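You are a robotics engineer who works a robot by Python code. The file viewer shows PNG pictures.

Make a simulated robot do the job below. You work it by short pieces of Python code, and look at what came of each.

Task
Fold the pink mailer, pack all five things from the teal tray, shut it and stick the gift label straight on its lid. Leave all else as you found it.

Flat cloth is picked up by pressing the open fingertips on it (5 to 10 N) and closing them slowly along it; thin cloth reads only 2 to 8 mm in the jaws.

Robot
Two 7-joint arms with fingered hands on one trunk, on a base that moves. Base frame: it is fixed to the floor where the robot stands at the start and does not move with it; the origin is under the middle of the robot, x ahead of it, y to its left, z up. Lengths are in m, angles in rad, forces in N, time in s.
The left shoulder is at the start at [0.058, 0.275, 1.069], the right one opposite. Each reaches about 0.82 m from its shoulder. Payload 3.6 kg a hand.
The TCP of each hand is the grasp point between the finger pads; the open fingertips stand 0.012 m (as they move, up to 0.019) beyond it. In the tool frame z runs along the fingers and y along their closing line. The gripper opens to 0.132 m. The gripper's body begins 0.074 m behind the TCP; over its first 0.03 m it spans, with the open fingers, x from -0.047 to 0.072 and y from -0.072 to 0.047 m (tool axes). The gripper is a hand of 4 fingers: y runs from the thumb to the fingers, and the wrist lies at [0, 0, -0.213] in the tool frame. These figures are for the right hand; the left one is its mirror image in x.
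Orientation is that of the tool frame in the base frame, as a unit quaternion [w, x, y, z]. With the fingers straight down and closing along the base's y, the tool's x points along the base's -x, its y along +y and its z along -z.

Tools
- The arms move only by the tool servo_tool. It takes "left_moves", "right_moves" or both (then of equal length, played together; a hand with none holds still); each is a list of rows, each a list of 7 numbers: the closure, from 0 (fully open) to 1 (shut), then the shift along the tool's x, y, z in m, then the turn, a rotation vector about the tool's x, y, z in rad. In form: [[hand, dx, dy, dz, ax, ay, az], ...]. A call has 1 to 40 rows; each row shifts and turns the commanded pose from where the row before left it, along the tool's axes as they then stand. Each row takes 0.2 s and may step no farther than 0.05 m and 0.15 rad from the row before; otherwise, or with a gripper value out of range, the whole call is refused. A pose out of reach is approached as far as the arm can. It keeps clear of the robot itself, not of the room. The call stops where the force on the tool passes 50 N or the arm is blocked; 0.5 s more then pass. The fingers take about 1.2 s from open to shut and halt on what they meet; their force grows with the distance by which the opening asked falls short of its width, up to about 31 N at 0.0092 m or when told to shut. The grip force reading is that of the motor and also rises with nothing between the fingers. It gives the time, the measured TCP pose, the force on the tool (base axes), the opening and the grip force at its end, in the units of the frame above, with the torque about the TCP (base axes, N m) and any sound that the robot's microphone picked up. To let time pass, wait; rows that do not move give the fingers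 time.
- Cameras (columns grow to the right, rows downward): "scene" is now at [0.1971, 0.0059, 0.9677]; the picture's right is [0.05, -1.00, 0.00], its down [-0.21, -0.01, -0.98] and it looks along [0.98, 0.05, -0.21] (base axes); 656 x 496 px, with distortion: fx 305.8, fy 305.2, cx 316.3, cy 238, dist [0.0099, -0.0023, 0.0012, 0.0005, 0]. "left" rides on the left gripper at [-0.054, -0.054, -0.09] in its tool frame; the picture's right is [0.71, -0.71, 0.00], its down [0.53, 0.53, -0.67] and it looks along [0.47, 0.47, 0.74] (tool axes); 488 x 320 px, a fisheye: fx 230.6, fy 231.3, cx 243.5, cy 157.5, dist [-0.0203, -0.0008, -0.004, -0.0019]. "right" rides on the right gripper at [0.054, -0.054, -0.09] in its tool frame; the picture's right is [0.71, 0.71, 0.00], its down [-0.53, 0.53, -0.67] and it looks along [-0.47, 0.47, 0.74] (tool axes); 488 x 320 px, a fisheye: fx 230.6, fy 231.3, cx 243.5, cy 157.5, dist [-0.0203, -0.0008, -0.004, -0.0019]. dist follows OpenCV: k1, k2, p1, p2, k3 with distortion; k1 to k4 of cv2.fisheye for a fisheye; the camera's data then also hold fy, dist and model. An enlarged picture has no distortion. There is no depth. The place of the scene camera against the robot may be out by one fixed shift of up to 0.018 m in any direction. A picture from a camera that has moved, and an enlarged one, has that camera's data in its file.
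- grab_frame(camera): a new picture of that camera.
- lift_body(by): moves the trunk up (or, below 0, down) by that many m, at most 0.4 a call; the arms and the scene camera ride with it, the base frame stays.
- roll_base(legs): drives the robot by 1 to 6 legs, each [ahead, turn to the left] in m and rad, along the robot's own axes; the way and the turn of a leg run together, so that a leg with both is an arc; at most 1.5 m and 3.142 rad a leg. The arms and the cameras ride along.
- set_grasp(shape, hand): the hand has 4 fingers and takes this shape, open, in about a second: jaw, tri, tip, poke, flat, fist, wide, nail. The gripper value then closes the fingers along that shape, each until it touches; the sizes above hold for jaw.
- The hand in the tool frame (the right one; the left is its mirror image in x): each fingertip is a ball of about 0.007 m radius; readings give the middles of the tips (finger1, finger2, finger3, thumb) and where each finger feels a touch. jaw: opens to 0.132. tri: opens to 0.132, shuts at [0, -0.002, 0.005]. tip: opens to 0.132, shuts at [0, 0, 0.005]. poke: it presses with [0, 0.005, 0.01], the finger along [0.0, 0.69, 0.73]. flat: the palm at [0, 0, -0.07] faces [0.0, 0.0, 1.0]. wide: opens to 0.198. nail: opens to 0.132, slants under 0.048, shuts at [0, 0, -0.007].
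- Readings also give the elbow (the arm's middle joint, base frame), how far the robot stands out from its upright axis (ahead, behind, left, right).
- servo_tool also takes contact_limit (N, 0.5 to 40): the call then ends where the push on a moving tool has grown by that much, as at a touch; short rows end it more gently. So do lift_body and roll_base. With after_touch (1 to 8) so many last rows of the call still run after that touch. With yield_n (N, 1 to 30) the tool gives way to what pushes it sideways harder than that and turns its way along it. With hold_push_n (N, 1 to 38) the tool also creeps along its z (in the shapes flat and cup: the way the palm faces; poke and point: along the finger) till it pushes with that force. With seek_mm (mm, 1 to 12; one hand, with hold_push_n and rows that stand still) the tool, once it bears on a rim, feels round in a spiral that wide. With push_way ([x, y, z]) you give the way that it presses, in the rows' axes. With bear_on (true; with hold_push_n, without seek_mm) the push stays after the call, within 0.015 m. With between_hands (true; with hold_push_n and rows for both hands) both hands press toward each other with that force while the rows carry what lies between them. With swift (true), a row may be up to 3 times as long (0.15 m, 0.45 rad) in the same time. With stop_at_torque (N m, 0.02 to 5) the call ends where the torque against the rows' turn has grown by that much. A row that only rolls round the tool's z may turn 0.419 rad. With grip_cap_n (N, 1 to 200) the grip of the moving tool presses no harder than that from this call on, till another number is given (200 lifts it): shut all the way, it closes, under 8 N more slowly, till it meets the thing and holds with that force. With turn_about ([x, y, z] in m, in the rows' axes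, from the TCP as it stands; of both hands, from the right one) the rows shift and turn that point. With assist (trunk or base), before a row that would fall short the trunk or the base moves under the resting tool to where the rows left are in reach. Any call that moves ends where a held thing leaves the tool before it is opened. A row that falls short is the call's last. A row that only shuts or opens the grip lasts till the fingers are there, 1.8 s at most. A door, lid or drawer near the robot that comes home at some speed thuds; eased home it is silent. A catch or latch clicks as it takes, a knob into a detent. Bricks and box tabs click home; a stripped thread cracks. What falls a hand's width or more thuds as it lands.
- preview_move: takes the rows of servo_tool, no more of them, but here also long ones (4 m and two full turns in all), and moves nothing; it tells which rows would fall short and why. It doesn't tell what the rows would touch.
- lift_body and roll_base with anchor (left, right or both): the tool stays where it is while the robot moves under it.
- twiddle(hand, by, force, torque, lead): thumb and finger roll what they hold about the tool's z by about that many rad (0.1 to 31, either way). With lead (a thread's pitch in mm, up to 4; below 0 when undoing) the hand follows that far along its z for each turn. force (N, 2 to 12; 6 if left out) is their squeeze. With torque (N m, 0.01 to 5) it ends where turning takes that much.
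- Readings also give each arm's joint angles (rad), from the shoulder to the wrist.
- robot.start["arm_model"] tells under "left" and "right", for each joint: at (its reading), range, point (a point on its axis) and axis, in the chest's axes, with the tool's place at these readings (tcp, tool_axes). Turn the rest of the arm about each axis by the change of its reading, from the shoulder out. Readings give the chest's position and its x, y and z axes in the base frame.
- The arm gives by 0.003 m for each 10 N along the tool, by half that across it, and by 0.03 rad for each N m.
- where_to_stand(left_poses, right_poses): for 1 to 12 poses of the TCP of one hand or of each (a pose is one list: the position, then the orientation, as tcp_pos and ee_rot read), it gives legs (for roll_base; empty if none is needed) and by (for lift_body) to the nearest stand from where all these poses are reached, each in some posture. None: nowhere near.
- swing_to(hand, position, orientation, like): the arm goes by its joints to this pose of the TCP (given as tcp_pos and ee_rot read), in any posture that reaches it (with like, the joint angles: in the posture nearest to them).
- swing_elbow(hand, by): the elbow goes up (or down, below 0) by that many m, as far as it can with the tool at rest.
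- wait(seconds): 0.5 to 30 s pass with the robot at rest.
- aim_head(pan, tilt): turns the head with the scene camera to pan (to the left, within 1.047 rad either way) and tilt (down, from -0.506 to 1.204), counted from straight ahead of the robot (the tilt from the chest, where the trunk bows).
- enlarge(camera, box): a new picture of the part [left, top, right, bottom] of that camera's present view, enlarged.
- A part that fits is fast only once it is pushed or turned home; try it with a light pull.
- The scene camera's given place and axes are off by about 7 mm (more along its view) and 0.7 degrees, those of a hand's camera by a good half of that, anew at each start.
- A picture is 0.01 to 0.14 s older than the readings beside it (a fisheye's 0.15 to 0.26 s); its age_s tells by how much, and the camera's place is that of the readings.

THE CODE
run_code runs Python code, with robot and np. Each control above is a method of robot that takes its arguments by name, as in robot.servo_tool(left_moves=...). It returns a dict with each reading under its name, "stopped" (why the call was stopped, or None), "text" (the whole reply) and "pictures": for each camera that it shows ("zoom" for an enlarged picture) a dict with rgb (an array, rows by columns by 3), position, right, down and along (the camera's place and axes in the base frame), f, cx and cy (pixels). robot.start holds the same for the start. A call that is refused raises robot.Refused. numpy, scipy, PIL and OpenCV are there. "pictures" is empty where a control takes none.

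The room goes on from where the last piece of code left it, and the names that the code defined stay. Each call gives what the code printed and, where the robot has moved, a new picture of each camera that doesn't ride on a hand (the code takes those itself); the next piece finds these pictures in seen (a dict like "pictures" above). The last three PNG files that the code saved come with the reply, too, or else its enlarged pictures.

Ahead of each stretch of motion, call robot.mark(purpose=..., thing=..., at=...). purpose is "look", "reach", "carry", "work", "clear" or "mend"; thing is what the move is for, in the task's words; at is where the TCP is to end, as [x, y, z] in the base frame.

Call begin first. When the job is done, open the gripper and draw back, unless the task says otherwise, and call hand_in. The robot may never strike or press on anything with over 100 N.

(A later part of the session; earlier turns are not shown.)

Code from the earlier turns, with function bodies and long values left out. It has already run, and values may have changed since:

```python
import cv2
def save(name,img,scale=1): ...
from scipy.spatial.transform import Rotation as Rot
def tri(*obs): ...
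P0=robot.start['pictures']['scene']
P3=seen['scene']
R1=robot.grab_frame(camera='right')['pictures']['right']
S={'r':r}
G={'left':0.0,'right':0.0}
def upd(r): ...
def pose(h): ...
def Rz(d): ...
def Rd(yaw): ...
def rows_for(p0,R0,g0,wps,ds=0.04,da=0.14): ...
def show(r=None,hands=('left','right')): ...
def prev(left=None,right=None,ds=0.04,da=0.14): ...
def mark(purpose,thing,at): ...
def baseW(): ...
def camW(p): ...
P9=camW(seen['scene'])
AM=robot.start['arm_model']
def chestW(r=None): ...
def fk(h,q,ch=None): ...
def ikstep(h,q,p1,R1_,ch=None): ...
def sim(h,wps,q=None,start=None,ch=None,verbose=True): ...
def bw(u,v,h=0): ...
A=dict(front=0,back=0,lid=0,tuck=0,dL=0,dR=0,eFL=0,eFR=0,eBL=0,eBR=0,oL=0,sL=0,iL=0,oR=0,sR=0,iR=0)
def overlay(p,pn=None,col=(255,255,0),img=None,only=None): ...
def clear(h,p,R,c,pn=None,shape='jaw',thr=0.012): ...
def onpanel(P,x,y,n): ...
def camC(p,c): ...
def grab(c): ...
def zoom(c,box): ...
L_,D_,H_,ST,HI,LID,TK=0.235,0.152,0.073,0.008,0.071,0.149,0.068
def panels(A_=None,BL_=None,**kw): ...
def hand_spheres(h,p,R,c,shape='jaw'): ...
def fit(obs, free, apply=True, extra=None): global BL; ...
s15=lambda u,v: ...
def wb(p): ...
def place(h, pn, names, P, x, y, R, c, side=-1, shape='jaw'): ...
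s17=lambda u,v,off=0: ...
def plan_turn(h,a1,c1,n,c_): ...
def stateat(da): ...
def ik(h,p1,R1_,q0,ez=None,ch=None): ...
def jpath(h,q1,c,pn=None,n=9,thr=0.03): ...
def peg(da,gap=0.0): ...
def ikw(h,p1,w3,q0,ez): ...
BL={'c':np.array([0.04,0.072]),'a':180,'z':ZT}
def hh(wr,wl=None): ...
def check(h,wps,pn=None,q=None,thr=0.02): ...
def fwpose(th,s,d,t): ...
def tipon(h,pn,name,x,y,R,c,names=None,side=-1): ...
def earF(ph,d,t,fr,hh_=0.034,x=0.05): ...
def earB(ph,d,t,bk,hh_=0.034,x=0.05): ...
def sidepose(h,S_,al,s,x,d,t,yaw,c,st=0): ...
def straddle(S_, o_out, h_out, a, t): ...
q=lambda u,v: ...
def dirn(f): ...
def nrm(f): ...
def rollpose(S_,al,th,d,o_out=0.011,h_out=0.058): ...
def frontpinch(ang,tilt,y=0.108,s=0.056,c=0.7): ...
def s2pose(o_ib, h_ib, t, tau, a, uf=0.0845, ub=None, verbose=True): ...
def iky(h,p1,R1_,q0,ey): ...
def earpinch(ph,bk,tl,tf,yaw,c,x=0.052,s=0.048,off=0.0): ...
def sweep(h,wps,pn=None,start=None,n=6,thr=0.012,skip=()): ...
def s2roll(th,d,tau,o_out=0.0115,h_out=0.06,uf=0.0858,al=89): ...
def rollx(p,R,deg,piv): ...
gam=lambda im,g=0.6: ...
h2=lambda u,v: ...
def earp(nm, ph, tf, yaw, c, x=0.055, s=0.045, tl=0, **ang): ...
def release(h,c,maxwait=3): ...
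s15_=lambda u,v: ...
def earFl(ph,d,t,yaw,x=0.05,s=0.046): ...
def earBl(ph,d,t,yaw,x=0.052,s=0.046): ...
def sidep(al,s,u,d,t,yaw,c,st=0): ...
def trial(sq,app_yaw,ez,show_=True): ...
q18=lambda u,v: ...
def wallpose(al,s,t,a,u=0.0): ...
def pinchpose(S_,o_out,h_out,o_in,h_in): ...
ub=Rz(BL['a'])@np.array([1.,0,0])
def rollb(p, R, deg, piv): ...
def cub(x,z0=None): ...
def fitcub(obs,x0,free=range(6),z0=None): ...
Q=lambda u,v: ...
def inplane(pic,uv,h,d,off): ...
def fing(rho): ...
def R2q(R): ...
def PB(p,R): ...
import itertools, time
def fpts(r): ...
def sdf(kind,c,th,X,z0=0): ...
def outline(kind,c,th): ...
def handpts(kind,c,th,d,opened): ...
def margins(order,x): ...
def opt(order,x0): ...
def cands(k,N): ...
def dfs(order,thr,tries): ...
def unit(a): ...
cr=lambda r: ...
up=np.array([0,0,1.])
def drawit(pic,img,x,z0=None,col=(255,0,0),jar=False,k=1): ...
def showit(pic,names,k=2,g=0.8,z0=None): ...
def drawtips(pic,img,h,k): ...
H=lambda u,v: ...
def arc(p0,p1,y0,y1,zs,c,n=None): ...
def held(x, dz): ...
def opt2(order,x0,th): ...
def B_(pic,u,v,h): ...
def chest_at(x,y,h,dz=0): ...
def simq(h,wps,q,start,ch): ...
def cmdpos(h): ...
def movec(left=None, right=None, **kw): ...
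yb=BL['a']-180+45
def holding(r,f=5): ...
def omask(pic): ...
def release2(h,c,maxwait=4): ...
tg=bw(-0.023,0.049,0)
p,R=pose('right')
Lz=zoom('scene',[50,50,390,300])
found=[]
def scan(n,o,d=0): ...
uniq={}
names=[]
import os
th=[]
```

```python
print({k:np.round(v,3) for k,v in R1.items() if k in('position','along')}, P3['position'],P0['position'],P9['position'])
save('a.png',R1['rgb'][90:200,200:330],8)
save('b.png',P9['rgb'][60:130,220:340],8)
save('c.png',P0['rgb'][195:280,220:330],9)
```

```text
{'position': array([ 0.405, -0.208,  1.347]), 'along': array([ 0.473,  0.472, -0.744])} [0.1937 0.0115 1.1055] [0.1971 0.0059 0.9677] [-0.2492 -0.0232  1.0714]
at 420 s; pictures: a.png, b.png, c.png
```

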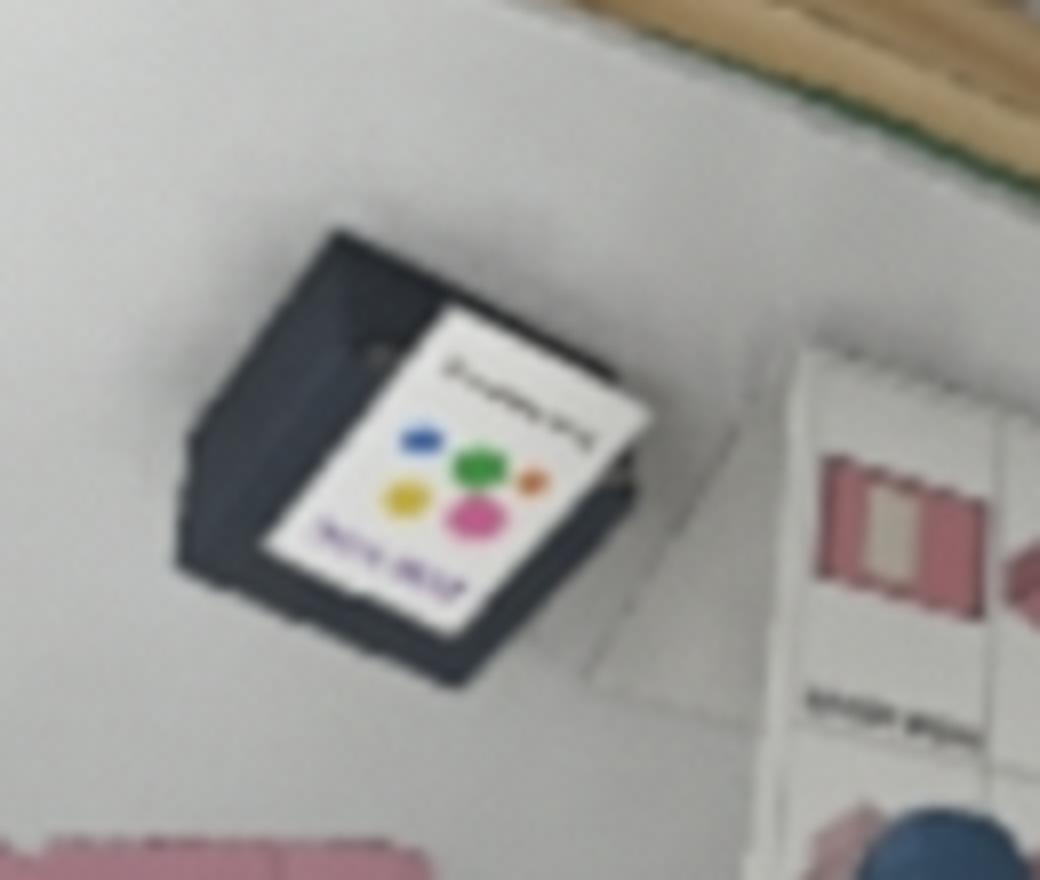

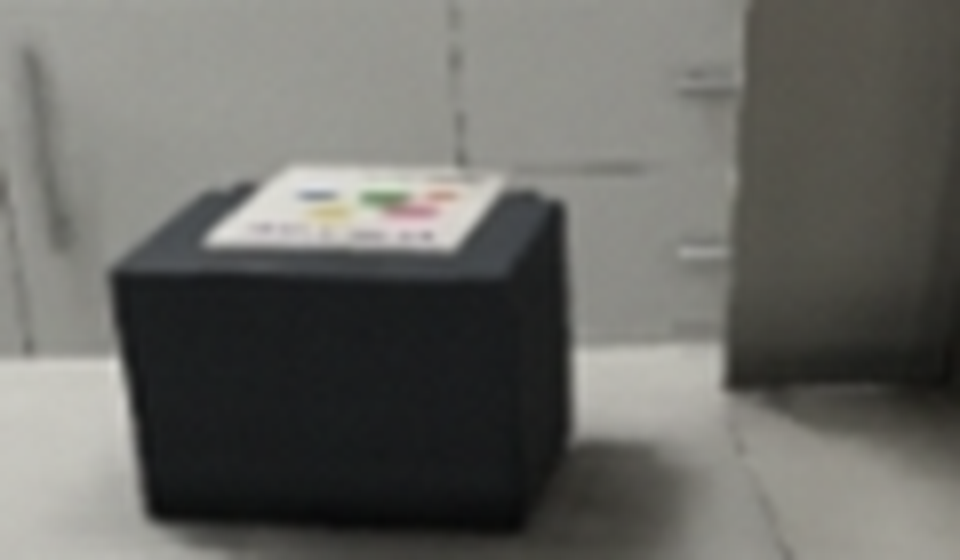

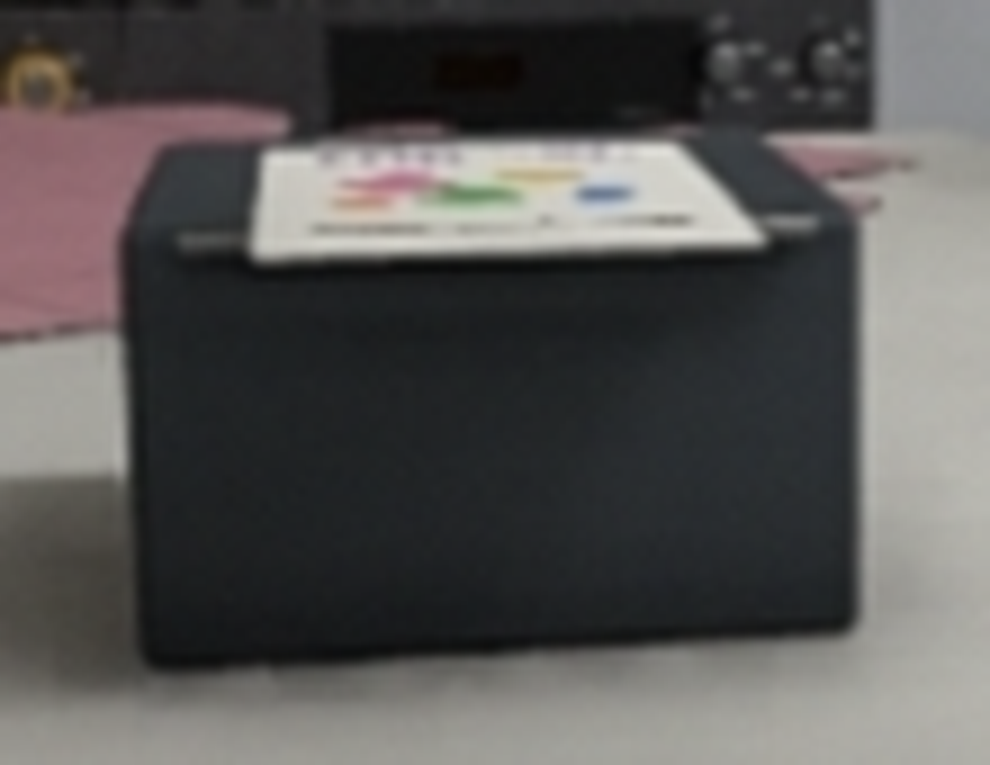

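```python
R1w,P3w,P0w=camW(R1),camW(P3),camW(P0)
a_=lambda u,v:(200+(u+.5)/8-.5,90+(v+.5)/8-.5); b_=lambda u,v:(220+(u+.5)/8-.5,60+(v+.5)/8-.5); c_=lambda u,v:(220+(u+.5)/9-.5,195+(v+.5)/9-.5); d_=lambda u,v:((u+.5)/3.4-.5,120+(v+.5)/3.4-.5)
pts={'lab near +y':[(R1w,*a_(455,300)),(P3w,*d_(1098,509)),(P0w,*c_(772,245)),(P9,*b_(287,165))],
'lab near -y':[(R1w,*a_(655,410)),(P3w,*d_(925,517)),(P0w,*c_(250,262)),(P9,*b_(512,172))],
'lab far +y':[(R1w,*a_(262,545)),(P3w,*d_(1064,412)),(P0w,*c_(680,140)),(P9,*b_(202,246))],
'lab far -y':[(R1w,*a_(452,640)),(P3w,*d_(926,415)),(P0w,*c_(262,150)),(P9,*b_(458,252))],
'top far +y':[(R1w,*a_(178,570)),(P3w,*d_(1095,398)),(P0w,*c_(757,133)),(P9,*b_(110,270))],
'top far -y':[(R1w,*a_(458,692)),(P3w,*d_(888,408)),(P0w,*c_(165,145)),(P9,*b_(516,278))],
'bot near +y':[(R1w,*a_(338,228)),(P3w,*d_(1128,603)),(P0w,*c_(860,628))],
'top near -y':[(R1w,*a_(637,490)),(P3w,*d_(880,482)),(P0w,*c_(122,228)),(P9,*b_(568,203))],
'top near +y':[(P3w,*d_(1130,478)),(P0w,*c_(860,215)),(P9,*b_(205,190))]}
for k,o in pts.items(): X,res=tri(*o); print(k,X.round(3),res)
```

```text
lab near +y [0.685 0.063 0.905] [0.0084, 0.0063, 0.0044, 0.0049]
lab near -y [ 0.673 -0.011  0.905] [0.0085, 0.0056, 0.0044, 0.0032]
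lab far +y [0.573 0.082 0.906] [0.0098, 0.007, 0.0041, 0.0024]
lab far -y [0.558 0.007 0.906] [0.0092, 0.0054, 0.0044, 0.0008]
top far +y [0.55  0.105 0.904] [0.0086, 0.0057, 0.005, 0.0038]
top far -y [ 0.533 -0.009  0.904] [0.0109, 0.0054, 0.0037, 0.0022]
bot near +y [0.652 0.088 0.832] [0.0083, 0.0054, 0.0033]
top near -y [ 0.638 -0.026  0.904] [0.0129, 0.008, 0.0042, 0.002]
top near +y [0.649 0.087 0.905] [0.0026, 0.0024, 0.0049]
at 420 s; pictures: none, as the robot has not moved
```

```python
A['lid']=-2.5; A['tuck']=2
FL={'right':('dL',1),'left':('dR',-1)}
def flappose(h,fa,la,back=0.0,dep=0.043,al=0.108,tau=25,pn=None):
    k,sg=FL[h]; P=(pn or panels(**{k:fa,'lid':la}))[k]; M=P[0][:3,:3]; t=np.radians(tau)
    z=-(np.sin(t)*M[:,0]+np.cos(t)*sg*M[:,1]); cam=-M[:,2]; w=np.cross(z,cam)
    x,y=((cam+w)/2**.5,(w-cam)/2**.5) if h=='right' else ((w-cam)/2**.5,(-cam-w)/2**.5)
    R=np.c_[x,y,z]; return onpanel(P,dep,sg*al,-0.0015)-z*(0.005+back),R
for h in FL:
    p,R=flappose(h,0,A['lid']); print(h,p.round(3),np.linalg.det(R).round(3),(R@np.array([1 if h=='right' else -1,-1,0])/2**.5).round(2))
STG=[(0,-2.5),(25,-8),(50,-12),(75,-12),(95,-8),(96,8),(96,25),(94,38),(92,48)]
for hd in(0,8):
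  ch=chest_at(baseW()[0],baseW()[1],hd)
  for h,q0,ez in(('right',np.array([1.0,0.9,-0.8,1.2,-1.8,1.4,0.]),1.16),('left',np.array(S['r']['left_joint angles']),1.18)):
    p,R=flappose(h,0,A['lid'],0.05); q_,e=ik(h,p,R,q0,ez=ez,ch=ch); print(hd,h,'start',q_.round(2),round(e,4))
    prv=(p,R)
    for fa,la in STG[::2]:
        w=flappose(h,fa,la); q_=sim(h,[w],q=q_,start=prv,ch=ch); prv=w
for fa,la in STG:
    pn=panels(dL=fa,dR=fa,lid=la); wr=flappose('right',fa,la); wl=flappose('left',fa,la)
    print(fa,la,[s for s in clear('right',*wr,0.92,pn,thr=0.025) if not s.startswith('dL')],hh((*wr,0.92),(*wl,0.92)))
```

```text
right [ 0.244 -0.161  1.008] 1.0 [ 0.98  0.16 -0.09]
left [0.194 0.144 1.008] 1.0 [ 0.98  0.16 -0.09]
0 right start [ 1.33  0.19  0.27  0.48 -2.68  1.89 -0.76] 0.0005
right elbow [-0.01 -0.27  1.18] wrist [ 0.27 -0.25  1.2 ] min elbow y -0.27 err 0.000 [ 1.25  0.13  0.26  0.52 -2.7   1.83 -0.76]
right elbow [-0.05 -0.25  1.11] wrist [ 0.22 -0.21  1.22] min elbow y -0.27 err 0.000 [ 1.02 -0.    0.18  1.1  -2.86  1.96  0.24]
right elbow [-0.06 -0.26  1.08] wrist [ 0.15 -0.12  1.22] min elbow y -0.26 err 0.000 [ 0.92  0.06 -0.28  1.39 -2.86  1.95  1.28]
right elbow [-0.07 -0.43  1.12] wrist [-0.01 -0.14  1.13] min elbow y -0.43 err 0.000 [ 0.91  0.66 -1.15  2.04 -2.86  1.47  2.2 ]
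right elbow [-0.   -0.33  1.26] wrist [-0.06 -0.11  1.07] min elbow y -0.37 err 0.080 [ 1.54  0.48 -2.01  2.02 -2.86  1.53  3.  ]
0 left start [ 1.08  0.71 -0.7   1.3  -1.62  1.57  0.08] 0.0
left elbow [-0.05  0.39  1.16] wrist [0.2  0.24 1.2 ] min elbow y 0.39 err 0.000 [ 1.04  0.64 -0.74  1.28 -1.68  1.49  0.07]
left elbow [-0.05  0.38  1.16] wrist [0.15 0.18 1.22] min elbow y 0.38 err 0.000 [ 1.05  0.63 -0.79  1.5  -1.92  1.54  1.18]
left elbow [-0.03  0.32  1.16] wrist [0.12 0.08 1.22] min elbow y 0.32 err 0.000 [ 1.14  0.44 -0.89  1.53 -2.23  1.79  2.11]
left elbow [-0.05  0.34  1.12] wrist [-0.05  0.05  1.13] min elbow y 0.33 err 0.000 [ 1.03  0.47 -1.28  2.   -2.86  1.85  2.57]
left elbow [-0.01  0.26  1.18] wrist [-0.1   0.02  1.05] min elbow y 0.26 err 0.048 [ 1.33  0.3  -1.83  1.92 -2.86  1.93  3.  ]
8 right start [ 1.07  0.5  -0.2   0.95 -2.05  1.93 -0.44] 0.0
right elbow [ 0.   -0.33  1.13] wrist [ 0.27 -0.25  1.2 ] min elbow y -0.33 err 0.000 [ 1.    0.45 -0.22  0.97 -2.08  1.85 -0.44]
right elbow [-0.02 -0.32  1.09] wrist [ 0.22 -0.21  1.22] min elbow y -0.33 err 0.000 [ 0.87  0.39 -0.18  1.35 -2.32  1.91  0.58]
right elbow [-0.03 -0.3   1.07] wrist [ 0.15 -0.12  1.22] min elbow y -0.32 err 0.000 [ 0.83  0.29 -0.35  1.6  -2.67  2.01  1.46]
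right elbow [-0.03 -0.43  1.14] wrist [-0.01 -0.14  1.13] min elbow y -0.43 err 0.000 [ 0.89  0.84 -1.19  2.18 -2.86  1.52  2.35]
right elbow [ 0.03 -0.32  1.25] wrist [-0.06 -0.11  1.08] min elbow y -0.37 err 0.087 [ 1.47  0.62 -1.97  2.14 -2.86  1.66  3.  ]
8 left start [ 1.19  0.43 -0.62  1.03 -1.77  1.65 -0.07] 0.0
left elbow [-0.07  0.34  1.16] wrist [0.2  0.24 1.2 ] min elbow y 0.34 err 0.000 [ 1.14  0.37 -0.66  0.99 -1.81  1.57 -0.09]
left elbow [-0.08  0.34  1.14] wrist [0.15 0.18 1.22] min elbow y 0.34 err 0.000 [ 1.1   0.36 -0.69  1.27 -2.06  1.61  1.01]
left elbow [-0.07  0.29  1.14] wrist [0.12 0.08 1.22] min elbow y 0.29 err 0.000 [ 1.15  0.19 -0.79  1.32 -2.4   1.81  1.91]
left elbow [-0.08  0.33  1.12] wrist [-0.05  0.05  1.13] min elbow y 0.30 err 0.000 [ 1.08  0.34 -1.29  1.87 -2.86  1.75  2.49]
left elbow [-0.05  0.27  1.19] wrist [-0.1   0.02  1.04] min elbow y 0.27 err 0.040 [ 1.4   0.18 -1.88  1.81 -2.86  1.8   3.  ]
0 -2.5 [] Rf3/Lf3 272
25 -8 [] Rf3/Lf3 244
50 -12 [] Rf3/Lf3 208
75 -12 [] Rf3/Lf3 172
95 -8 ['lid+/f3 24', 'tuck+/f3 24'] Rbody/Lbody 112
96 8 ['lid+/f3 24', 'tuck+/f3 23'] Rbody/Lbody 108
96 25 ['lid+/f3 24', 'tuck+/f3 23'] Rbody/Lbody 108
94 38 ['lid+/f3 25', 'tuck+/f3 24'] Rbody/Lbody 116
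92 48 ['oL-/f1 24', 'sL-/f1 23'] Rbody/Lbody 123
at 420 s; pictures: none, as the robot has not moved
```

```python
def simq2(h,wps,q,start,ch):
    p,R=start; lo,hi=np.array(AM[h]['range']).T; E=[];Qs=[];em=0
    for w in wps:
        for row in rows_for(p,R,0,[w]):
            p=p+R@np.array(row[1:4]); R=R@Rot.from_rotvec(row[4:]).as_matrix()
            q,e=ikstep(h,q,p,R,ch); E.append(fk(h,q,ch)[2][3]); Qs.append(q); em=max(em,e)
    E=np.array(E);Qs=np.array(Qs); mg=np.minimum(Qs-lo,hi-Qs).min(0)
    return q,'y %.2f..%.2f z %.2f..%.2f err %.3f margin %.2f(j%d) |j6|min %.2f end %s'%(E[:,1].min(),E[:,1].max(),E[:,2].min(),E[:,2].max(),em,mg.min(),mg.argmin()+1,np.abs(Qs[:,5]).min(),q.round(2))
t=time.time()
for hd in(3,):
 for dz in(0,-0.1,-0.18):
  ch=chest_at(baseW()[0],baseW()[1],hd,dz)
  for h,q0 in(('right',np.array([1.3,0.7,-1.3,0.9,-1.3,1.4,-0.5])),('left',np.array([1.3,0.7,-1.3,1.1,-1.3,1.4,0.]))):
   for ez in(0.0,0.06):
    p,R=flappose(h,0,A['lid'],0.0); q_,e=ik(h,p,R,q0,ez=1.23+dz/2+ez,ch=ch)
    print(hd,dz,h,ez,q_.round(2),round(e,3),simq2(h,[flappose(h,*s) for s in STG[1:]],q_,(p,R),ch)[1])
print(time.time()-t)
```

```text
3 0 right 0.0 [ 1.35  0.59 -1.23  0.75 -1.2   1.43 -0.52] 0.0 y -0.40..-0.33 z 1.23..1.30 err 0.082 margin 0.00(j5) |j6|min 1.11 end [ 1.52  0.53 -1.99  2.07 -2.86  1.58  3.  ]
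3 0 right 0.06 [ 1.62  0.57 -2.03  0.74 -0.43  1.22 -0.73] 0.0 y -0.38..-0.23 z 1.25..1.44 err 0.082 margin 0.00(j3) |j6|min 0.32 end [ 1.52  0.53 -1.99  2.07 -2.86  1.58  3.  ]
3 0 left 0.0 [ 1.31  0.7  -1.25  1.19 -1.29  1.21 -0.01] 0.0 y 0.26..0.40 z 1.18..1.30 err 0.045 margin 0.00(j5) |j6|min 1.10 end [ 1.36  0.26 -1.85  1.88 -2.86  1.88  3.  ]
3 0 left 0.06 [ 1.55  0.73 -1.7   1.19 -0.89  0.99 -0.14] 0.0 y 0.01..0.38 z 1.30..1.44 err 0.166 margin 0.00(j2) |j6|min 0.35 end [ 2.17 -0.4  -2.57  1.33 -1.47  0.91  3.  ]
3 -0.1 right 0.0 [ 1.49  0.65 -1.18  0.79 -1.17  1.58 -0.43] 0.0 y -0.41..-0.36 z 1.18..1.26 err 0.045 margin 0.00(j5) |j6|min 1.21 end [ 1.66  0.71 -1.94  2.3  -2.86  1.62  3.  ]
3 -0.1 right 0.06 [ 1.75  0.66 -1.92  0.79 -0.52  1.37 -0.61] 0.0 y -0.39..-0.24 z 1.22..1.41 err 0.045 margin 0.00(j3) |j6|min 0.33 end [ 1.66  0.71 -1.94  2.3  -2.86  1.62  3.  ]
3 -0.1 left 0.0 [ 1.46  0.76 -1.18  1.22 -1.22  1.36  0.06] 0.0 y 0.29..0.41 z 1.13..1.27 err 0.006 margin 0.00(j5) |j6|min 1.26 end [ 1.47  0.38 -1.76  2.12 -2.86  2.    3.  ]
3 -0.1 left 0.06 [ 1.69  0.8  -1.63  1.22 -0.86  1.15 -0.07] 0.0 y -0.01..0.39 z 1.25..1.40 err 0.131 margin 0.00(j1) |j6|min 0.20 end [ 2.97 -0.4  -2.57  1.89 -1.05  0.3   3.  ]
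3 -0.18 right 0.0 [ 1.62  0.63 -1.12  0.67 -1.17  1.73 -0.42] 0.0 y -0.43..-0.35 z 1.14..1.21 err 0.011 margin 0.00(j5) |j6|min 1.30 end [ 1.79  0.85 -1.92  2.44 -2.86  1.58  3.  ]
3 -0.18 right 0.06 [ 1.9   0.63 -2.05  0.67 -0.36  1.52 -0.63] 0.0 y -0.40..-0.24 z 1.18..1.37 err 0.011 margin 0.00(j3) |j6|min 0.37 end [ 1.79  0.85 -1.92  2.44 -2.86  1.58  3.  ]
3 -0.18 left 0.0 [ 1.58  0.77 -1.14  1.15 -1.16  1.5   0.09] 0.0 y 0.30..0.40 z 1.12..1.25 err 0.001 margin 0.00(j6) |j6|min 1.38 end [ 1.65  0.46 -1.66  2.24 -2.67  2.01  3.  ]
3 -0.18 left 0.06 [ 1.83  0.81 -1.63  1.15 -0.78  1.29 -0.06] 0.0 y -0.01..0.38 z 1.21..1.36 err 0.104 margin 0.00(j1) |j6|min 0.30 end [ 2.97 -0.4  -2.57  1.82 -1.08  0.42  3.  ]
4.021040201187134
at 420 s; pictures: none, as the robot has not moved
```

```python
KW=dict(dep=0.046,al=0.106,tau=17)
for la_end in(33,40):
 STG=[(0,-2.5),(25,-8),(50,-12),(75,-12),(95,-8),(96,8),(95,22),(93,la_end)]
 for hd in(0,8):
  for dz in(0,-0.1):
   ch=chest_at(baseW()[0]-0.02,baseW()[1]-0.01,hd,dz)
   for h,q0 in(('right',np.array([1.3,0.7,-1.3,0.9,-1.3,1.4,-0.5])),('left',np.array([1.3,0.7,-1.3,1.1,-1.3,1.4,0.]))):
    p,R=flappose(h,0,A['lid'],0.0,**KW); q_,e=ik(h,p,R,q0,ez=1.235+dz/2,ch=ch)
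    print(la_end,hd,dz,h,q_.round(2),round(e,3),simq2(h,[flappose(h,*s,**KW) for s in STG[1:]],q_,(p,R),ch)[1])
for fa,la in STG:
    pn=panels(dL=fa,dR=fa,lid=la); wr=flappose('right',fa,la,**KW); wl=flappose('left',fa,la,**KW)
    print(fa,la,[s for s in clear('right',*wr,0.92,pn,thr=0.025) if not s.startswith('dL')],hh((*wr,0.92),(*wl,0.92)))
```

```text
33 0 0 right [ 1.51  0.24 -1.52  0.19 -1.05  1.5  -0.73] 0.009 y -0.28..-0.14 z 1.15..1.24 err 0.209 margin 0.00(j4) |j6|min 0.86 end [ 1.41 -0.27 -2.41  0.03 -1.15  0.86  1.62]
33 0 0 left [ 1.33  0.7  -1.24  1.12 -1.37  1.33  0.01] 0.0 y 0.31..0.37 z 1.24..1.29 err 0.000 margin 0.00(j7) |j6|min 1.29 end [ 1.46  0.53 -1.77  2.   -2.58  1.55  3.  ]
33 0 -0.1 right [ 1.66  0.29 -1.51  0.19 -1.02  1.65 -0.69] 0.007 y -0.36..-0.26 z 1.19..1.34 err 0.004 margin 0.03(j7) |j6|min 0.79 end [ 2.    0.7  -2.1   2.11 -2.47  0.97  2.97]
33 0 -0.1 left [ 1.47  0.76 -1.18  1.14 -1.3   1.49  0.06] 0.0 y 0.31..0.37 z 1.19..1.25 err 0.000 margin 0.00(j7) |j6|min 1.37 end [ 1.74  0.64 -1.74  2.12 -2.31  1.52  3.  ]
33 8 0 right [ 1.35  0.65 -1.23  0.8  -1.32  1.46 -0.42] 0.0 y -0.42..-0.35 z 1.23..1.28 err 0.000 margin 0.07(j5) |j6|min 1.18 end [ 1.3   0.87 -1.7   2.13 -2.79  1.32  2.72]
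33 8 0 left [ 1.43  0.41 -1.26  0.76 -1.35  1.38 -0.17] 0.0 y 0.28..0.33 z 1.24..1.30 err 0.000 margin 0.00(j7) |j6|min 1.20 end [ 1.6   0.37 -1.86  1.86 -2.51  1.39  3.  ]
33 8 -0.1 right [ 1.49  0.71 -1.18  0.83 -1.29  1.62 -0.36] 0.0 y -0.43..-0.35 z 1.19..1.24 err 0.000 margin 0.25(j4) |j6|min 1.27 end [ 1.51  0.99 -1.6   2.26 -2.52  1.36  2.64]
33 8 -0.1 left [ 1.56  0.46 -1.18  0.79 -1.32  1.54 -0.11] 0.0 y 0.28..0.33 z 1.19..1.25 err 0.000 margin 0.09(j7) |j6|min 1.32 end [ 1.78  0.5  -1.73  1.98 -2.3   1.42  2.91]
40 0 0 right [ 1.51  0.24 -1.52  0.19 -1.05  1.5  -0.73] 0.009 y -0.28..-0.13 z 1.11..1.24 err 0.219 margin 0.00(j3) |j6|min 0.76 end [ 1.23 -0.37 -2.57  0.03 -1.66  0.76  2.2 ]
40 0 0 left [ 1.33  0.7  -1.24  1.12 -1.37  1.33  0.01] 0.0 y 0.31..0.37 z 1.20..1.29 err 0.000 margin 0.00(j7) |j6|min 1.29 end [ 1.33  0.49 -1.75  2.   -2.79  1.7   2.99]
40 0 -0.1 right [ 1.66  0.29 -1.51  0.19 -1.02  1.65 -0.69] 0.007 y -0.38..-0.26 z 1.19..1.34 err 0.004 margin 0.00(j7) |j6|min 0.79 end [ 1.82  0.72 -2.01  2.17 -2.69  1.2   3.  ]
40 0 -0.1 left [ 1.47  0.76 -1.18  1.14 -1.3   1.49  0.06] 0.0 y 0.31..0.37 z 1.18..1.25 err 0.000 margin 0.00(j7) |j6|min 1.37 end [ 1.56  0.59 -1.66  2.16 -2.54  1.74  2.98]
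40 8 0 right [ 1.35  0.65 -1.23  0.8  -1.32  1.46 -0.42] 0.0 y -0.41..-0.35 z 1.23..1.28 err 0.016 margin 0.00(j5) |j6|min 1.18 end [ 1.49  0.76 -1.98  2.13 -2.86  1.36  3.  ]
40 8 0 left [ 1.43  0.41 -1.26  0.76 -1.35  1.38 -0.17] 0.0 y 0.28..0.33 z 1.22..1.30 err 0.000 margin 0.00(j7) |j6|min 1.20 end [ 1.45  0.35 -1.81  1.87 -2.73  1.56  2.99]
40 8 -0.1 right [ 1.49  0.71 -1.18  0.83 -1.29  1.62 -0.36] 0.0 y -0.43..-0.35 z 1.18..1.24 err 0.000 margin 0.11(j5) |j6|min 1.27 end [ 1.44  0.96 -1.66  2.32 -2.75  1.45  2.74]
40 8 -0.1 left [ 1.56  0.46 -1.18  0.79 -1.32  1.54 -0.11] 0.0 y 0.28..0.33 z 1.19..1.25 err 0.000 margin 0.00(j7) |j6|min 1.32 end [ 1.72  0.45 -1.76  2.02 -2.48  1.55  3.  ]
0 -2.5 [] Rth/Lth 265
25 -8 [] Rf3/Lf3 238
50 -12 [] Rf3/Lf3 204
75 -12 [] Rf3/Lf3 170
95 -8 ['lid+/f3 21', 'tuck+/f3 21'] Rbody/Lbody 115
96 8 ['lid+/f3 20', 'tuck+/f3 20'] Rbody/Lbody 112
95 22 ['lid+/f3 21', 'tuck+/f3 21'] Rbody/Lbody 115
93 40 ['lid+/f3 22', 'tuck+/f3 22'] Rbody/Lbody 121
at 420 s; pictures: none, as the robot has not moved
```

```python
p,R=pose('right'); pe=np.array([0.135,-0.115,0.965])
W1=[(p+up*0.025,R,G['right']),(p+up*0.052+ub*0.008,R,G['right']),(np.r_[bw(-0.003,0.07,0)[:2],0.942],Rd(60),0.52),(pe,Rd(68),0.6)]
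sweep('right',W1,thr=0.012); print(simq('right',W1,np.array(S['r']['right_joint angles']),(p,R),None))
mark('reach','pink mailer dust flaps',flappose('right',0,A['lid'],**KW)[0])
r=movec(right=W1)
if not r['stopped']:
    r=upd(robot.roll_base(legs=[[-0.02,-0.597]],anchor='right')); show(r,('left','right')); print(baseW())
```

```text
leg 0 [ 0.159 -0.068  0.888] [(10, 'back+/f3'), (8, 'lid+/f3'), (10, 'sL-/th'), (10, 'iL-/th')]
  leg 1 [ 0.152 -0.069  0.915] [(12, 'lid+/f3')]
  leg 2 [ 0.144 -0.091  0.942] []
  leg 3 [ 0.135 -0.115  0.965] []
ymin -0.40 z 1.12..1.19 err 0.000 j2 1.12..1.39 j4 2.01..2.26 j6max 1.60 j1min 0.16
t 421.2 stopped: None
right p [ 0.1348 -0.1191  0.9664] z [ 0.01  0.   -1.  ] y [-0.93  0.38 -0.  ] F [0.1 0.5 0.1] gap 0.0541 gf 0.2 elb [ 0.08 -0.41  1.2 ] q [ 0.14  1.41 -0.31  2.27 -1.81  1.53  1.89]
  > right joints allow a turn about the tool's z of: [1.222, -4.887]
  > stops so far: 1
t 427.2 stopped: None
left p [0.0242 0.1877 1.0217] z [-0. -0. -1.] y [-0.67 -0.74  0.  ] F [ 0.4 -0.2  0.1] gap 0.0506 gf 0.2 elb [-0.11  0.45  1.2 ] q [ 1.21  0.68 -1.06  1.84 -1.75  1.71  2.04]
right p [ 0.1382 -0.1188  0.9661] z [-0.  0. -1.] y [-0.93  0.38  0.  ] F [-0.3  0.4 -1.1] gap 0.0526 gf 0.0 elb [-0.03 -0.35  1.14] q [ 0.98  0.65 -0.83  1.55 -2.    1.75  1.43]
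  > stops so far: 1
(np.float64(-0.3778403312083582), np.float64(0.014334045987242356), np.float64(7.458015470855173))
at 427 s; pictures: scene
```

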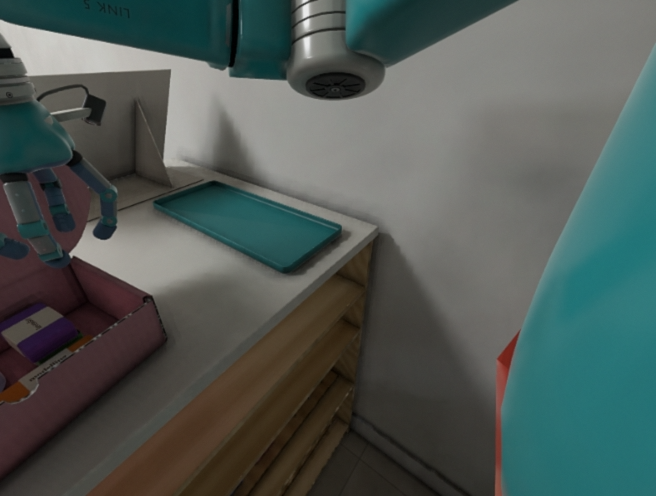

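```python
r=upd(robot.lift_body(by=-0.10,anchor='both')); show(r,('left','right'))
r=upd(robot.aim_head(pan=-0.2,tilt=0.2))
sc=grab('scene'); Lz=zoom('scene',[150,80,510,380]); save('a.png',overlay(dict(Lz,rgb=gam(Lz['rgb'],0.7)),panels()),1.6); save('b.png',gam(Lz['rgb'],0.7),1.6); print(sc['position'],chestW()[0])
```

```text
t 429.4 stopped: None
left p [0.0242 0.188  1.0218] z [-0. -0. -1.] y [-0.67 -0.74  0.  ] F [-0.2  0.8  0.3] gap 0.0506 gf 0.1 elb [-0.09  0.44  1.15] q [ 1.38  0.72 -0.93  1.85 -1.57  1.86  2.09]
right p [ 0.1374 -0.1188  0.9669] z [-0.  0. -1.] y [-0.93  0.38  0.  ] F [-0.7  0.7  0.7] gap 0.0526 gf 0.1 elb [-0.01 -0.35  1.09] q [ 1.13  0.69 -0.73  1.62 -1.86  1.93  1.5 ]
  > stops so far: 1
[-0.1729  0.0154  1.0744] [-0.3701  0.013   1.1537]
at 431 s; pictures: scene, a.png, b.png
```

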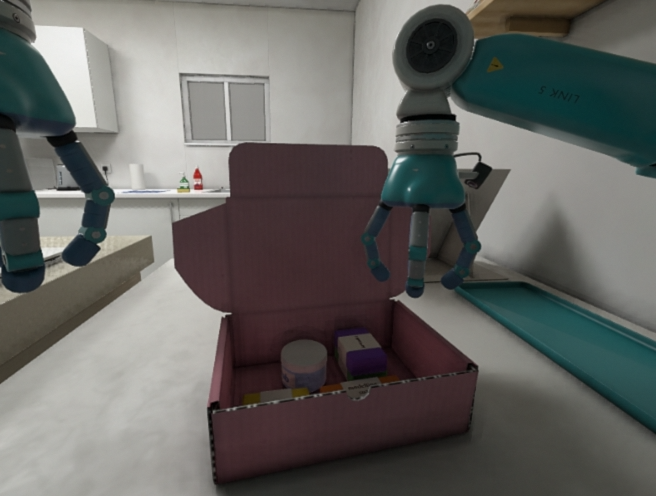

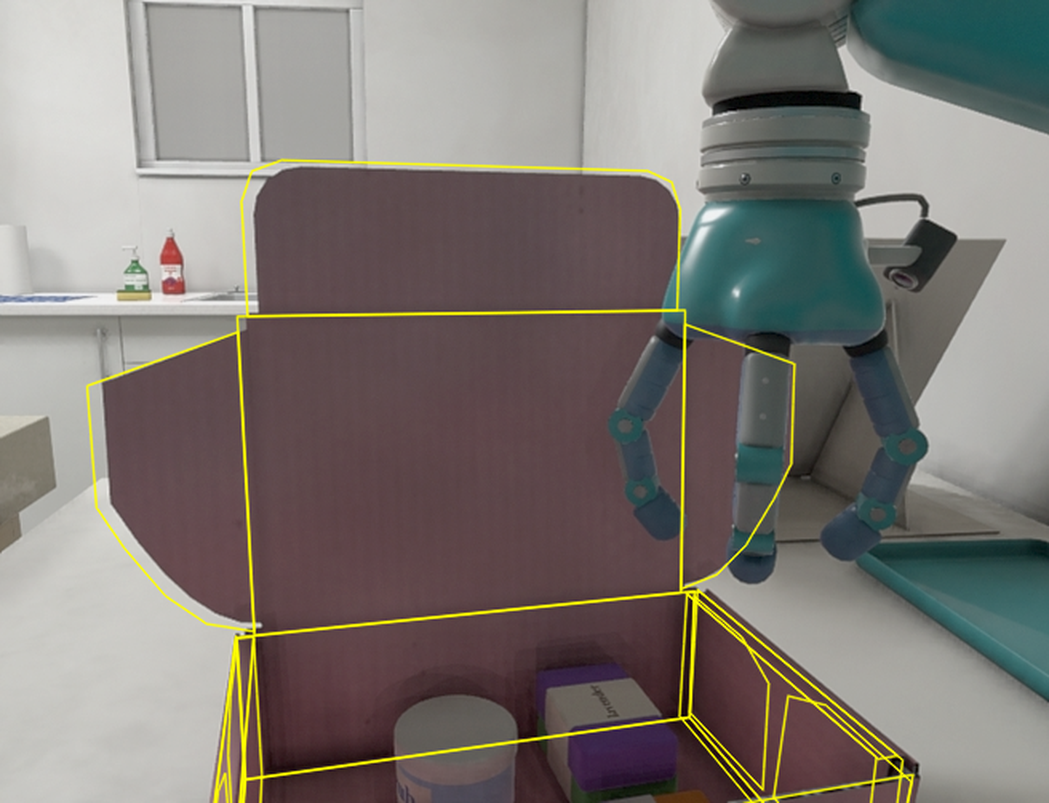

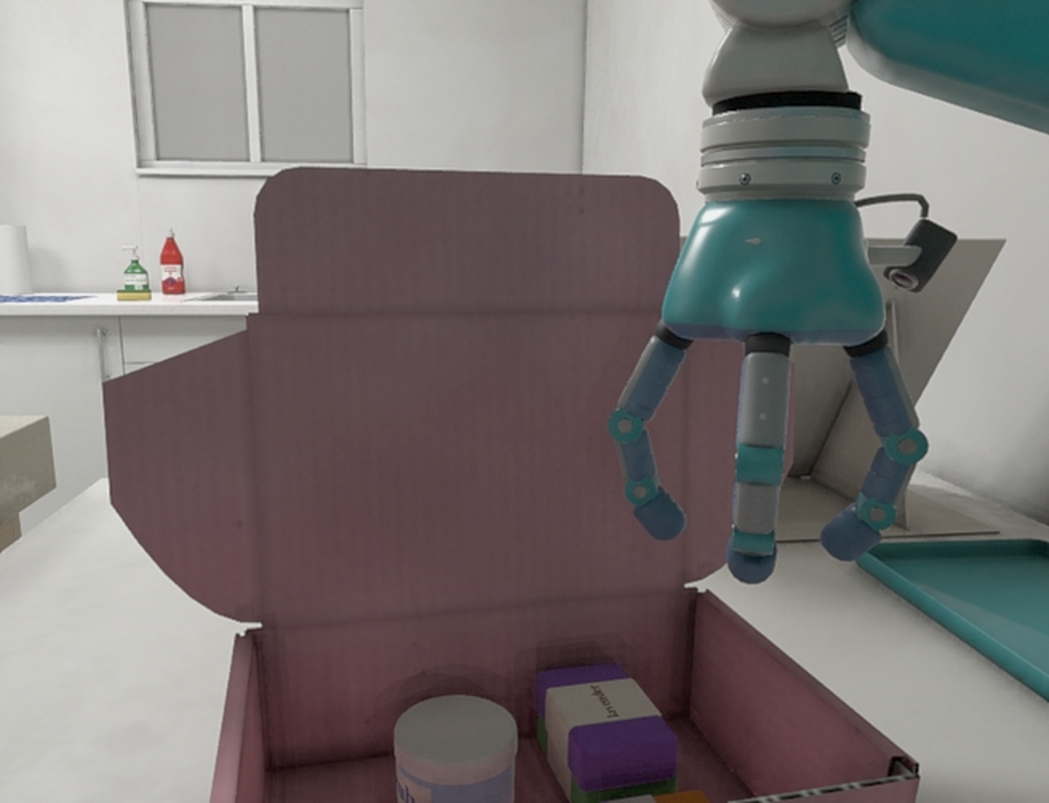

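```python
V={c:grab(c) for c in('scene','left','right')}
save('a.png',overlay(dict(V['left'],rgb=gam(V['left']['rgb'],0.65)),panels()),2.4); save('b.png',overlay(dict(V['right'],rgb=gam(V['right']['rgb'],0.65)),panels()),2.4)
La=zoom('left',[300,110,480,310]); save('c.png',gam(La['rgb'],0.65),2)
```

```text
at 431 s; pictures: a.png, b.png, c.png
```

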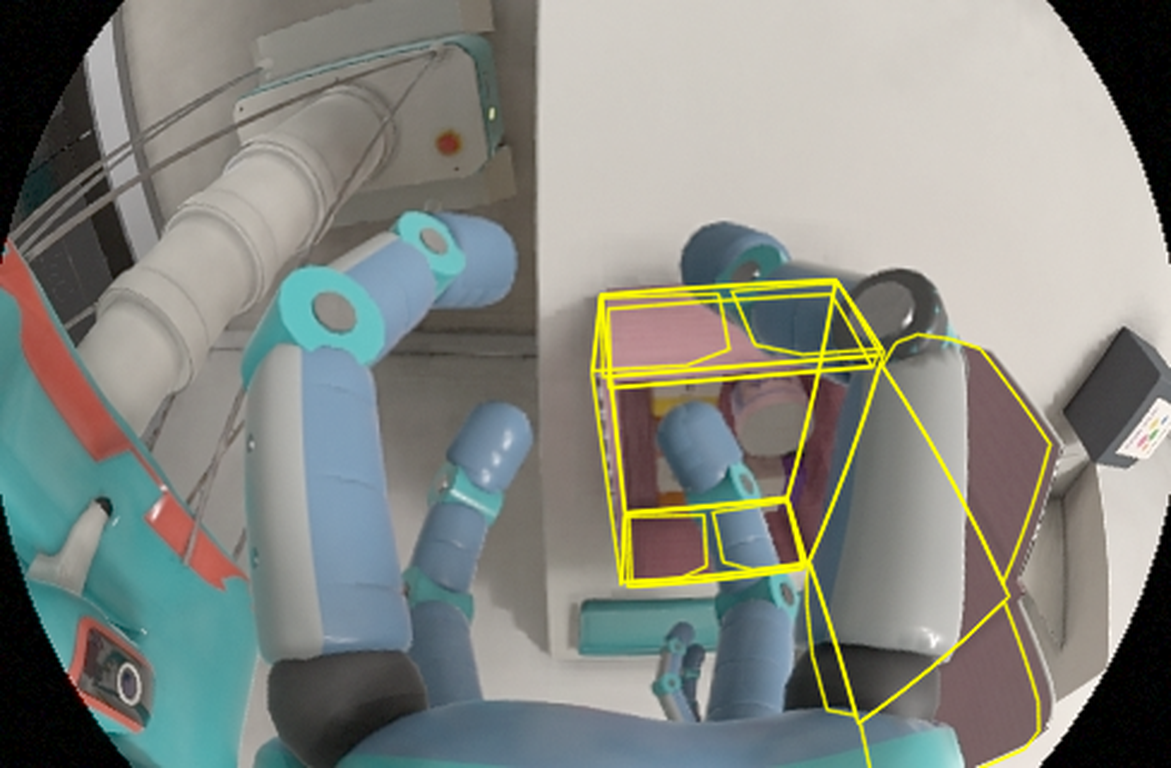

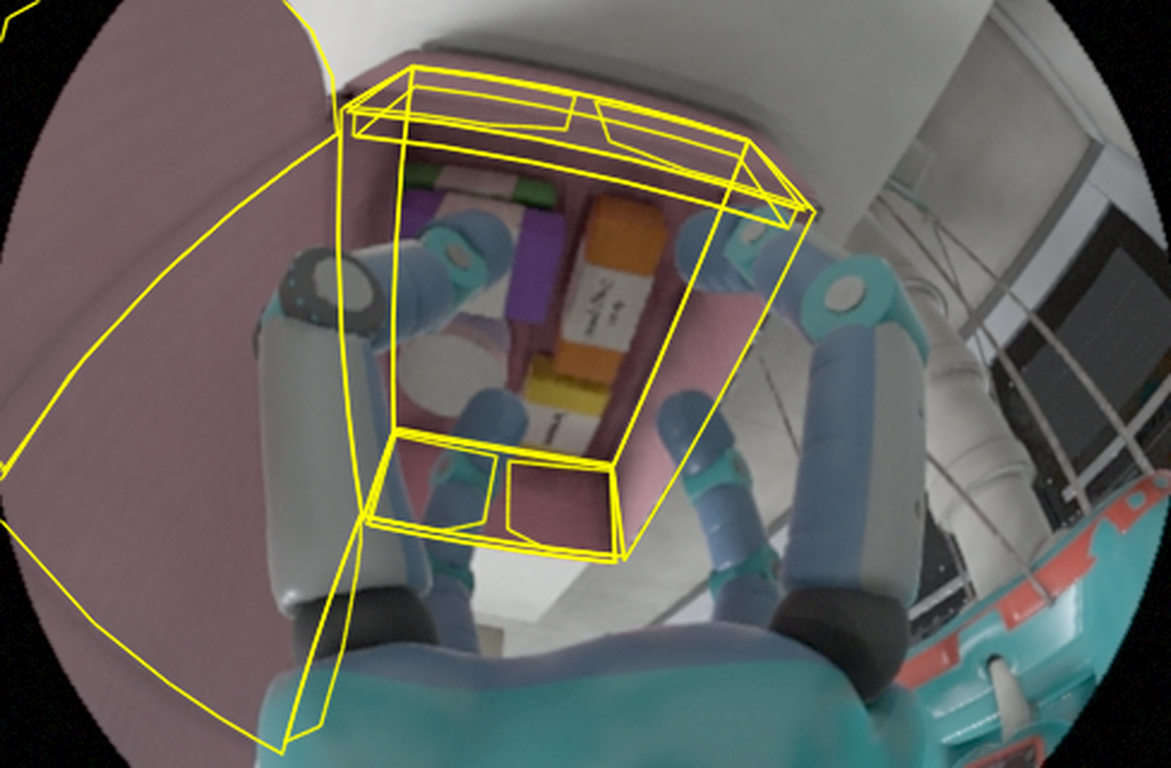

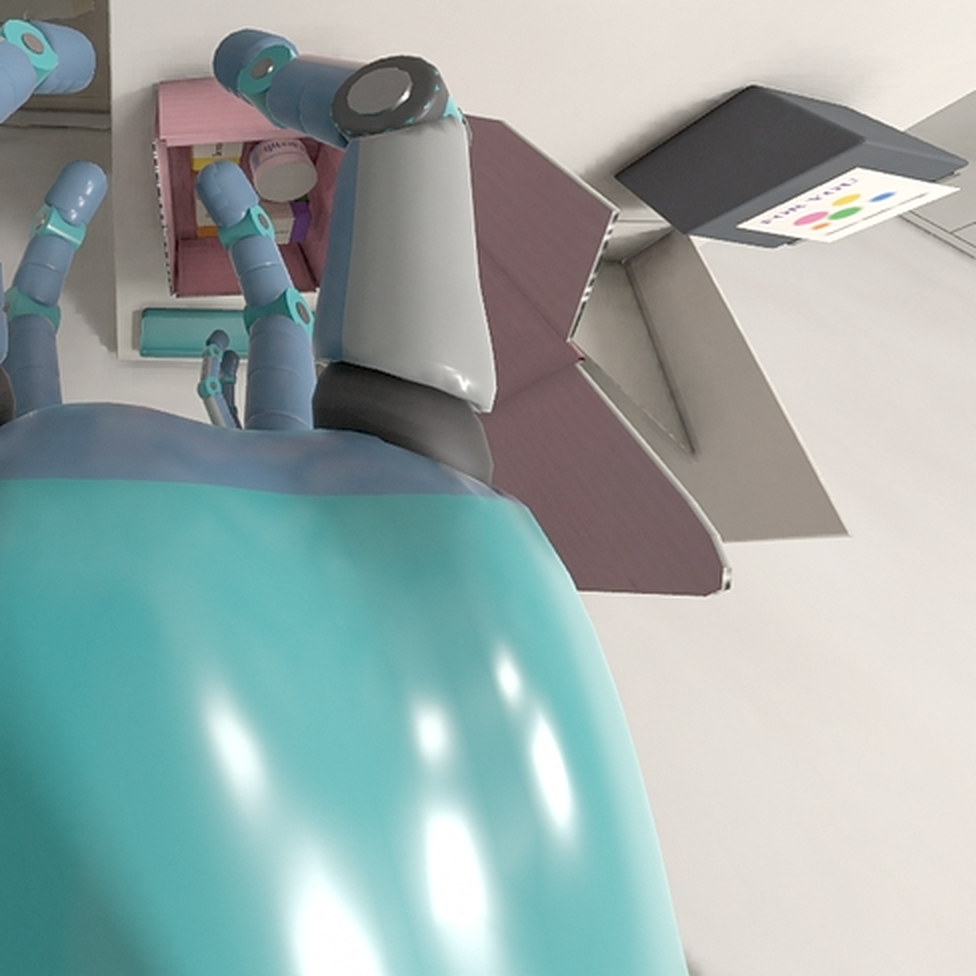

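```python
for nm,a,b,mod in(('flap top outer',(104,381),(613,210),('dR',0.064,-0.120)),('flap low outer',(111,505),(503,121),('dR',0.064,-0.066)),('flap top inner',(247,330),(570,340),('dR',0,-0.142)),('lid corner',(246,313),(584,360),('lid',0.149,0.1095))):
    X,res=tri((Lz,*Q(*a)),(La,*H(*b))); print(nm,wb(X).round(4),res,'model',wb(onpanel(panels()[mod[0]],mod[1],mod[2],0)).round(4))
```

```text
flap top outer [-0.0999 -0.1687  0.192 ] [0.0006, 0.0006] model [-0.0893 -0.1735  0.1925]
flap low outer [-0.0954 -0.1691  0.1366] [0.0007, 0.0007] model [-0.0847 -0.1735  0.1387]
flap top inner [-0.1039 -0.1059  0.2139] [0.0002, 0.0002] model [-0.0912 -0.1095  0.2144]
lid corner [-0.1034 -0.1059  0.2219] [0.0003, 0.0003] model [-0.0918 -0.1095  0.2214]
at 431 s; pictures: none, as the robot has not moved
```

```python
obs=[(Lz,'dR',(0.064,-0.120),Q(104,381)),(La,'dR',(0.064,-0.120),H(613,210)),(Lz,'dR',(0.064,-0.066),Q(111,505)),(La,'dR',(0.064,-0.066),H(503,121)),(Lz,'dR',(0,-0.142),Q(247,330)),(La,'dR',(0,-0.142),H(570,340)),(Lz,'lid',(0.149,0.1095),Q(246,313)),(La,'lid',(0.149,0.1095),H(584,360)),
(Lz,'dL',(0.064,0.120),Q(796,364)),(Lz,'lid',(0,-0.1095),Q(686,589)),(Lz,'lid',(0,0.1095),Q(261,628)),(La,'front',(0.073,-0.1175),H(152,146)),(La,'front',(0.073,0.1175),H(172,296)),(Lz,'front',(0.073,0.1175),Q(914,775))]
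fit(obs,['cx','cy','a','back','lid'])
ub=Rz(BL['a'])@np.array([1,0,0.]); vb=Rz(BL['a'])@np.array([0,1,0.])
pR,RR=flappose('right',0,A['lid'],0.05,**KW); pL,RL=flappose('left',0,A['lid'],0.05,**KW); cO=cr(0.031)
from scipy.spatial.transform import Slerp
def mid(R0,R1_,f): return Slerp([0,1],Rot.from_matrix([R0,R1_]))(f).as_matrix()
p,R=pose('right'); WR=[(np.array([0.155,-0.165,1.01]),mid(R,RR,0.25),cO,4),(np.array([0.20,-0.19,1.052]),mid(R,RR,0.62),cO,4),(pR+up*0.004,RR,cO,4)]
p,R=pose('left'); WL=[(np.array([0.08,0.185,1.04]),mid(R,RL,0.3),cO,4),(np.array([0.15,0.17,1.058]),mid(R,RL,0.65),cO,4),(pL+up*0.004,RL,cO,4)]
sweep('right',WR,thr=0.025); sweep('left',WL,thr=0.025); qr=check('right',WR); ql=check('left',WL); prev(left=WL,right=WR)
STG=[(0,A['lid']),(25,A['lid']-4),(50,A['lid']-7),(75,A['lid']-7),(95,A['lid']-3),(96,12),(95,26),(93,38)]
for h,q_,w in(('right',qr,WR),('left',ql,WL)):
    for ez in(None,1.17,1.20,1.23):
        qq=q_ if ez is None else ik(h,*w[-1][:2],q_,ez=ez)[0]
        print(h,ez,simq2(h,[flappose(h,*s,**KW) for s in STG],qq,w[-1][:2],None)[1])
```

```text
{'cx': np.float64(132.3), 'cy': np.float64(-24.9), 'a': np.float64(188.4), 'back': np.float64(86.2), 'lid': np.float64(-3.6)} res [1.1 3.1 2.7 0.3 0.8 1.8 1.7 2.2 1.4 0.7 1.1 2.7 1.  1. ]
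  leg 0 [ 0.155 -0.165  1.01 ] []
  leg 1 [ 0.2   -0.19   1.052] []
  leg 2 [ 0.259 -0.18   1.057] [(21, 'dL+/thtip')]
  leg 0 [0.08  0.185 1.04 ] []
  leg 1 [0.15  0.17  1.058] []
  leg 2 [0.209 0.16  1.057] []
right elbow [-0.02 -0.39  1.11] wrist [ 0.16 -0.18  1.22] min elbow y -0.39 err 0.000 [ 1.14  0.82 -0.64  1.58 -1.75  1.92  1.06]
      [ 0.155 -0.165  1.01 ] [] [] Rf3/Lf3 268
right elbow [-0.01 -0.38  1.14] wrist [ 0.21 -0.23  1.26] min elbow y -0.39 err 0.000 [ 1.26  0.83 -0.62  1.26 -1.67  1.93  0.36]
      [ 0.2   -0.19   1.052] [] [] Rf3/Lf3 311
right elbow [ 0.02 -0.29  1.2 ] wrist [ 0.29 -0.24  1.26] min elbow y -0.36 err 0.000 [ 1.53  0.6  -0.73  0.49 -1.71  1.91 -0.55]
      [ 0.259 -0.18   1.057] [] [] Rf3/Lf3 338
left elbow [-0.09  0.43  1.16] wrist [0.07 0.21 1.25] min elbow y 0.43 err 0.000 [ 1.41  0.68 -0.9   1.62 -1.59  1.79  1.47]
      [0.08  0.185 1.04 ] [] [] Rbody/Lf3 209
left elbow [-0.07  0.39  1.18] wrist [0.15 0.22 1.27] min elbow y 0.39 err 0.000 [ 1.5   0.55 -0.88  1.19 -1.58  1.75  0.7 ]
      [0.15  0.17  1.058] [] [] Rbody/Lf3 193
left elbow [-0.06  0.28  1.21] wrist [0.23 0.23 1.26] min elbow y 0.28 err 0.000 [ 1.7   0.25 -0.9   0.34 -1.56  1.75 -0.28]
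      [0.209 0.16  1.057] [] [] Rf3/Lf3tip 198
12 rows: every row is in reach
left fingertips at the last pose, as now bent (base frame): [[1.07, 0.104, 1.042], [1.109, 0.127, 1.048], [1.084, 0.163, 1.061], [1.046, 0.14, 1.055]]
right fingertips at the last pose, as now bent (base frame): [[0.868, 0.433, 1.042], [0.908, 0.458, 1.048], [0.929, 0.418, 1.062], [0.89, 0.394, 1.056]]
right None y -0.44..-0.30 z 1.04..1.17 err 0.000 margin 0.08(j5) |j6|min 1.59 end [ 0.81  0.91 -0.88  2.33 -2.78  1.59  2.12]
right 1.17 y -0.43..-0.29 z 1.00..1.16 err 0.000 margin 0.00(j6) |j6|min 1.64 end [ 0.7   0.81 -0.73  2.32 -2.84  1.64  1.97]
right 1.2 y -0.44..-0.30 z 1.08..1.18 err 0.000 margin 0.12(j5) |j6|min 1.54 end [ 0.94  0.99 -1.03  2.33 -2.74  1.54  2.26]
right 1.23 y -0.38..-0.31 z 1.21..1.33 err 0.000 margin 0.00(j7) |j6|min 0.88 end [ 1.87  0.99 -2.11  2.33 -2.68  1.19  3.  ]
left None y 0.28..0.34 z 1.14..1.19 err 0.000 margin 0.29(j5) |j6|min 1.64 end [ 1.47  0.39 -1.44  1.92 -2.58  1.72  2.69]
left 1.17 y 0.21..0.34 z 1.02..1.17 err 0.012 margin 0.00(j5) |j6|min 1.87 end [ 1.16  0.29 -1.15  1.92 -2.86  1.87  2.35]
left 1.2 y 0.24..0.34 z 1.02..1.17 err 0.000 margin 0.00(j5) |j6|min 1.83 end [ 1.16  0.29 -1.15  1.92 -2.86  1.87  2.35]
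left 1.23 y 0.03..0.32 z 1.21..1.38 err 0.044 margin 0.00(j2) |j6|min 0.22 end [ 2.87 -0.4  -2.57  1.77 -1.12  0.22  3.  ]
at 431 s; pictures: scene
```

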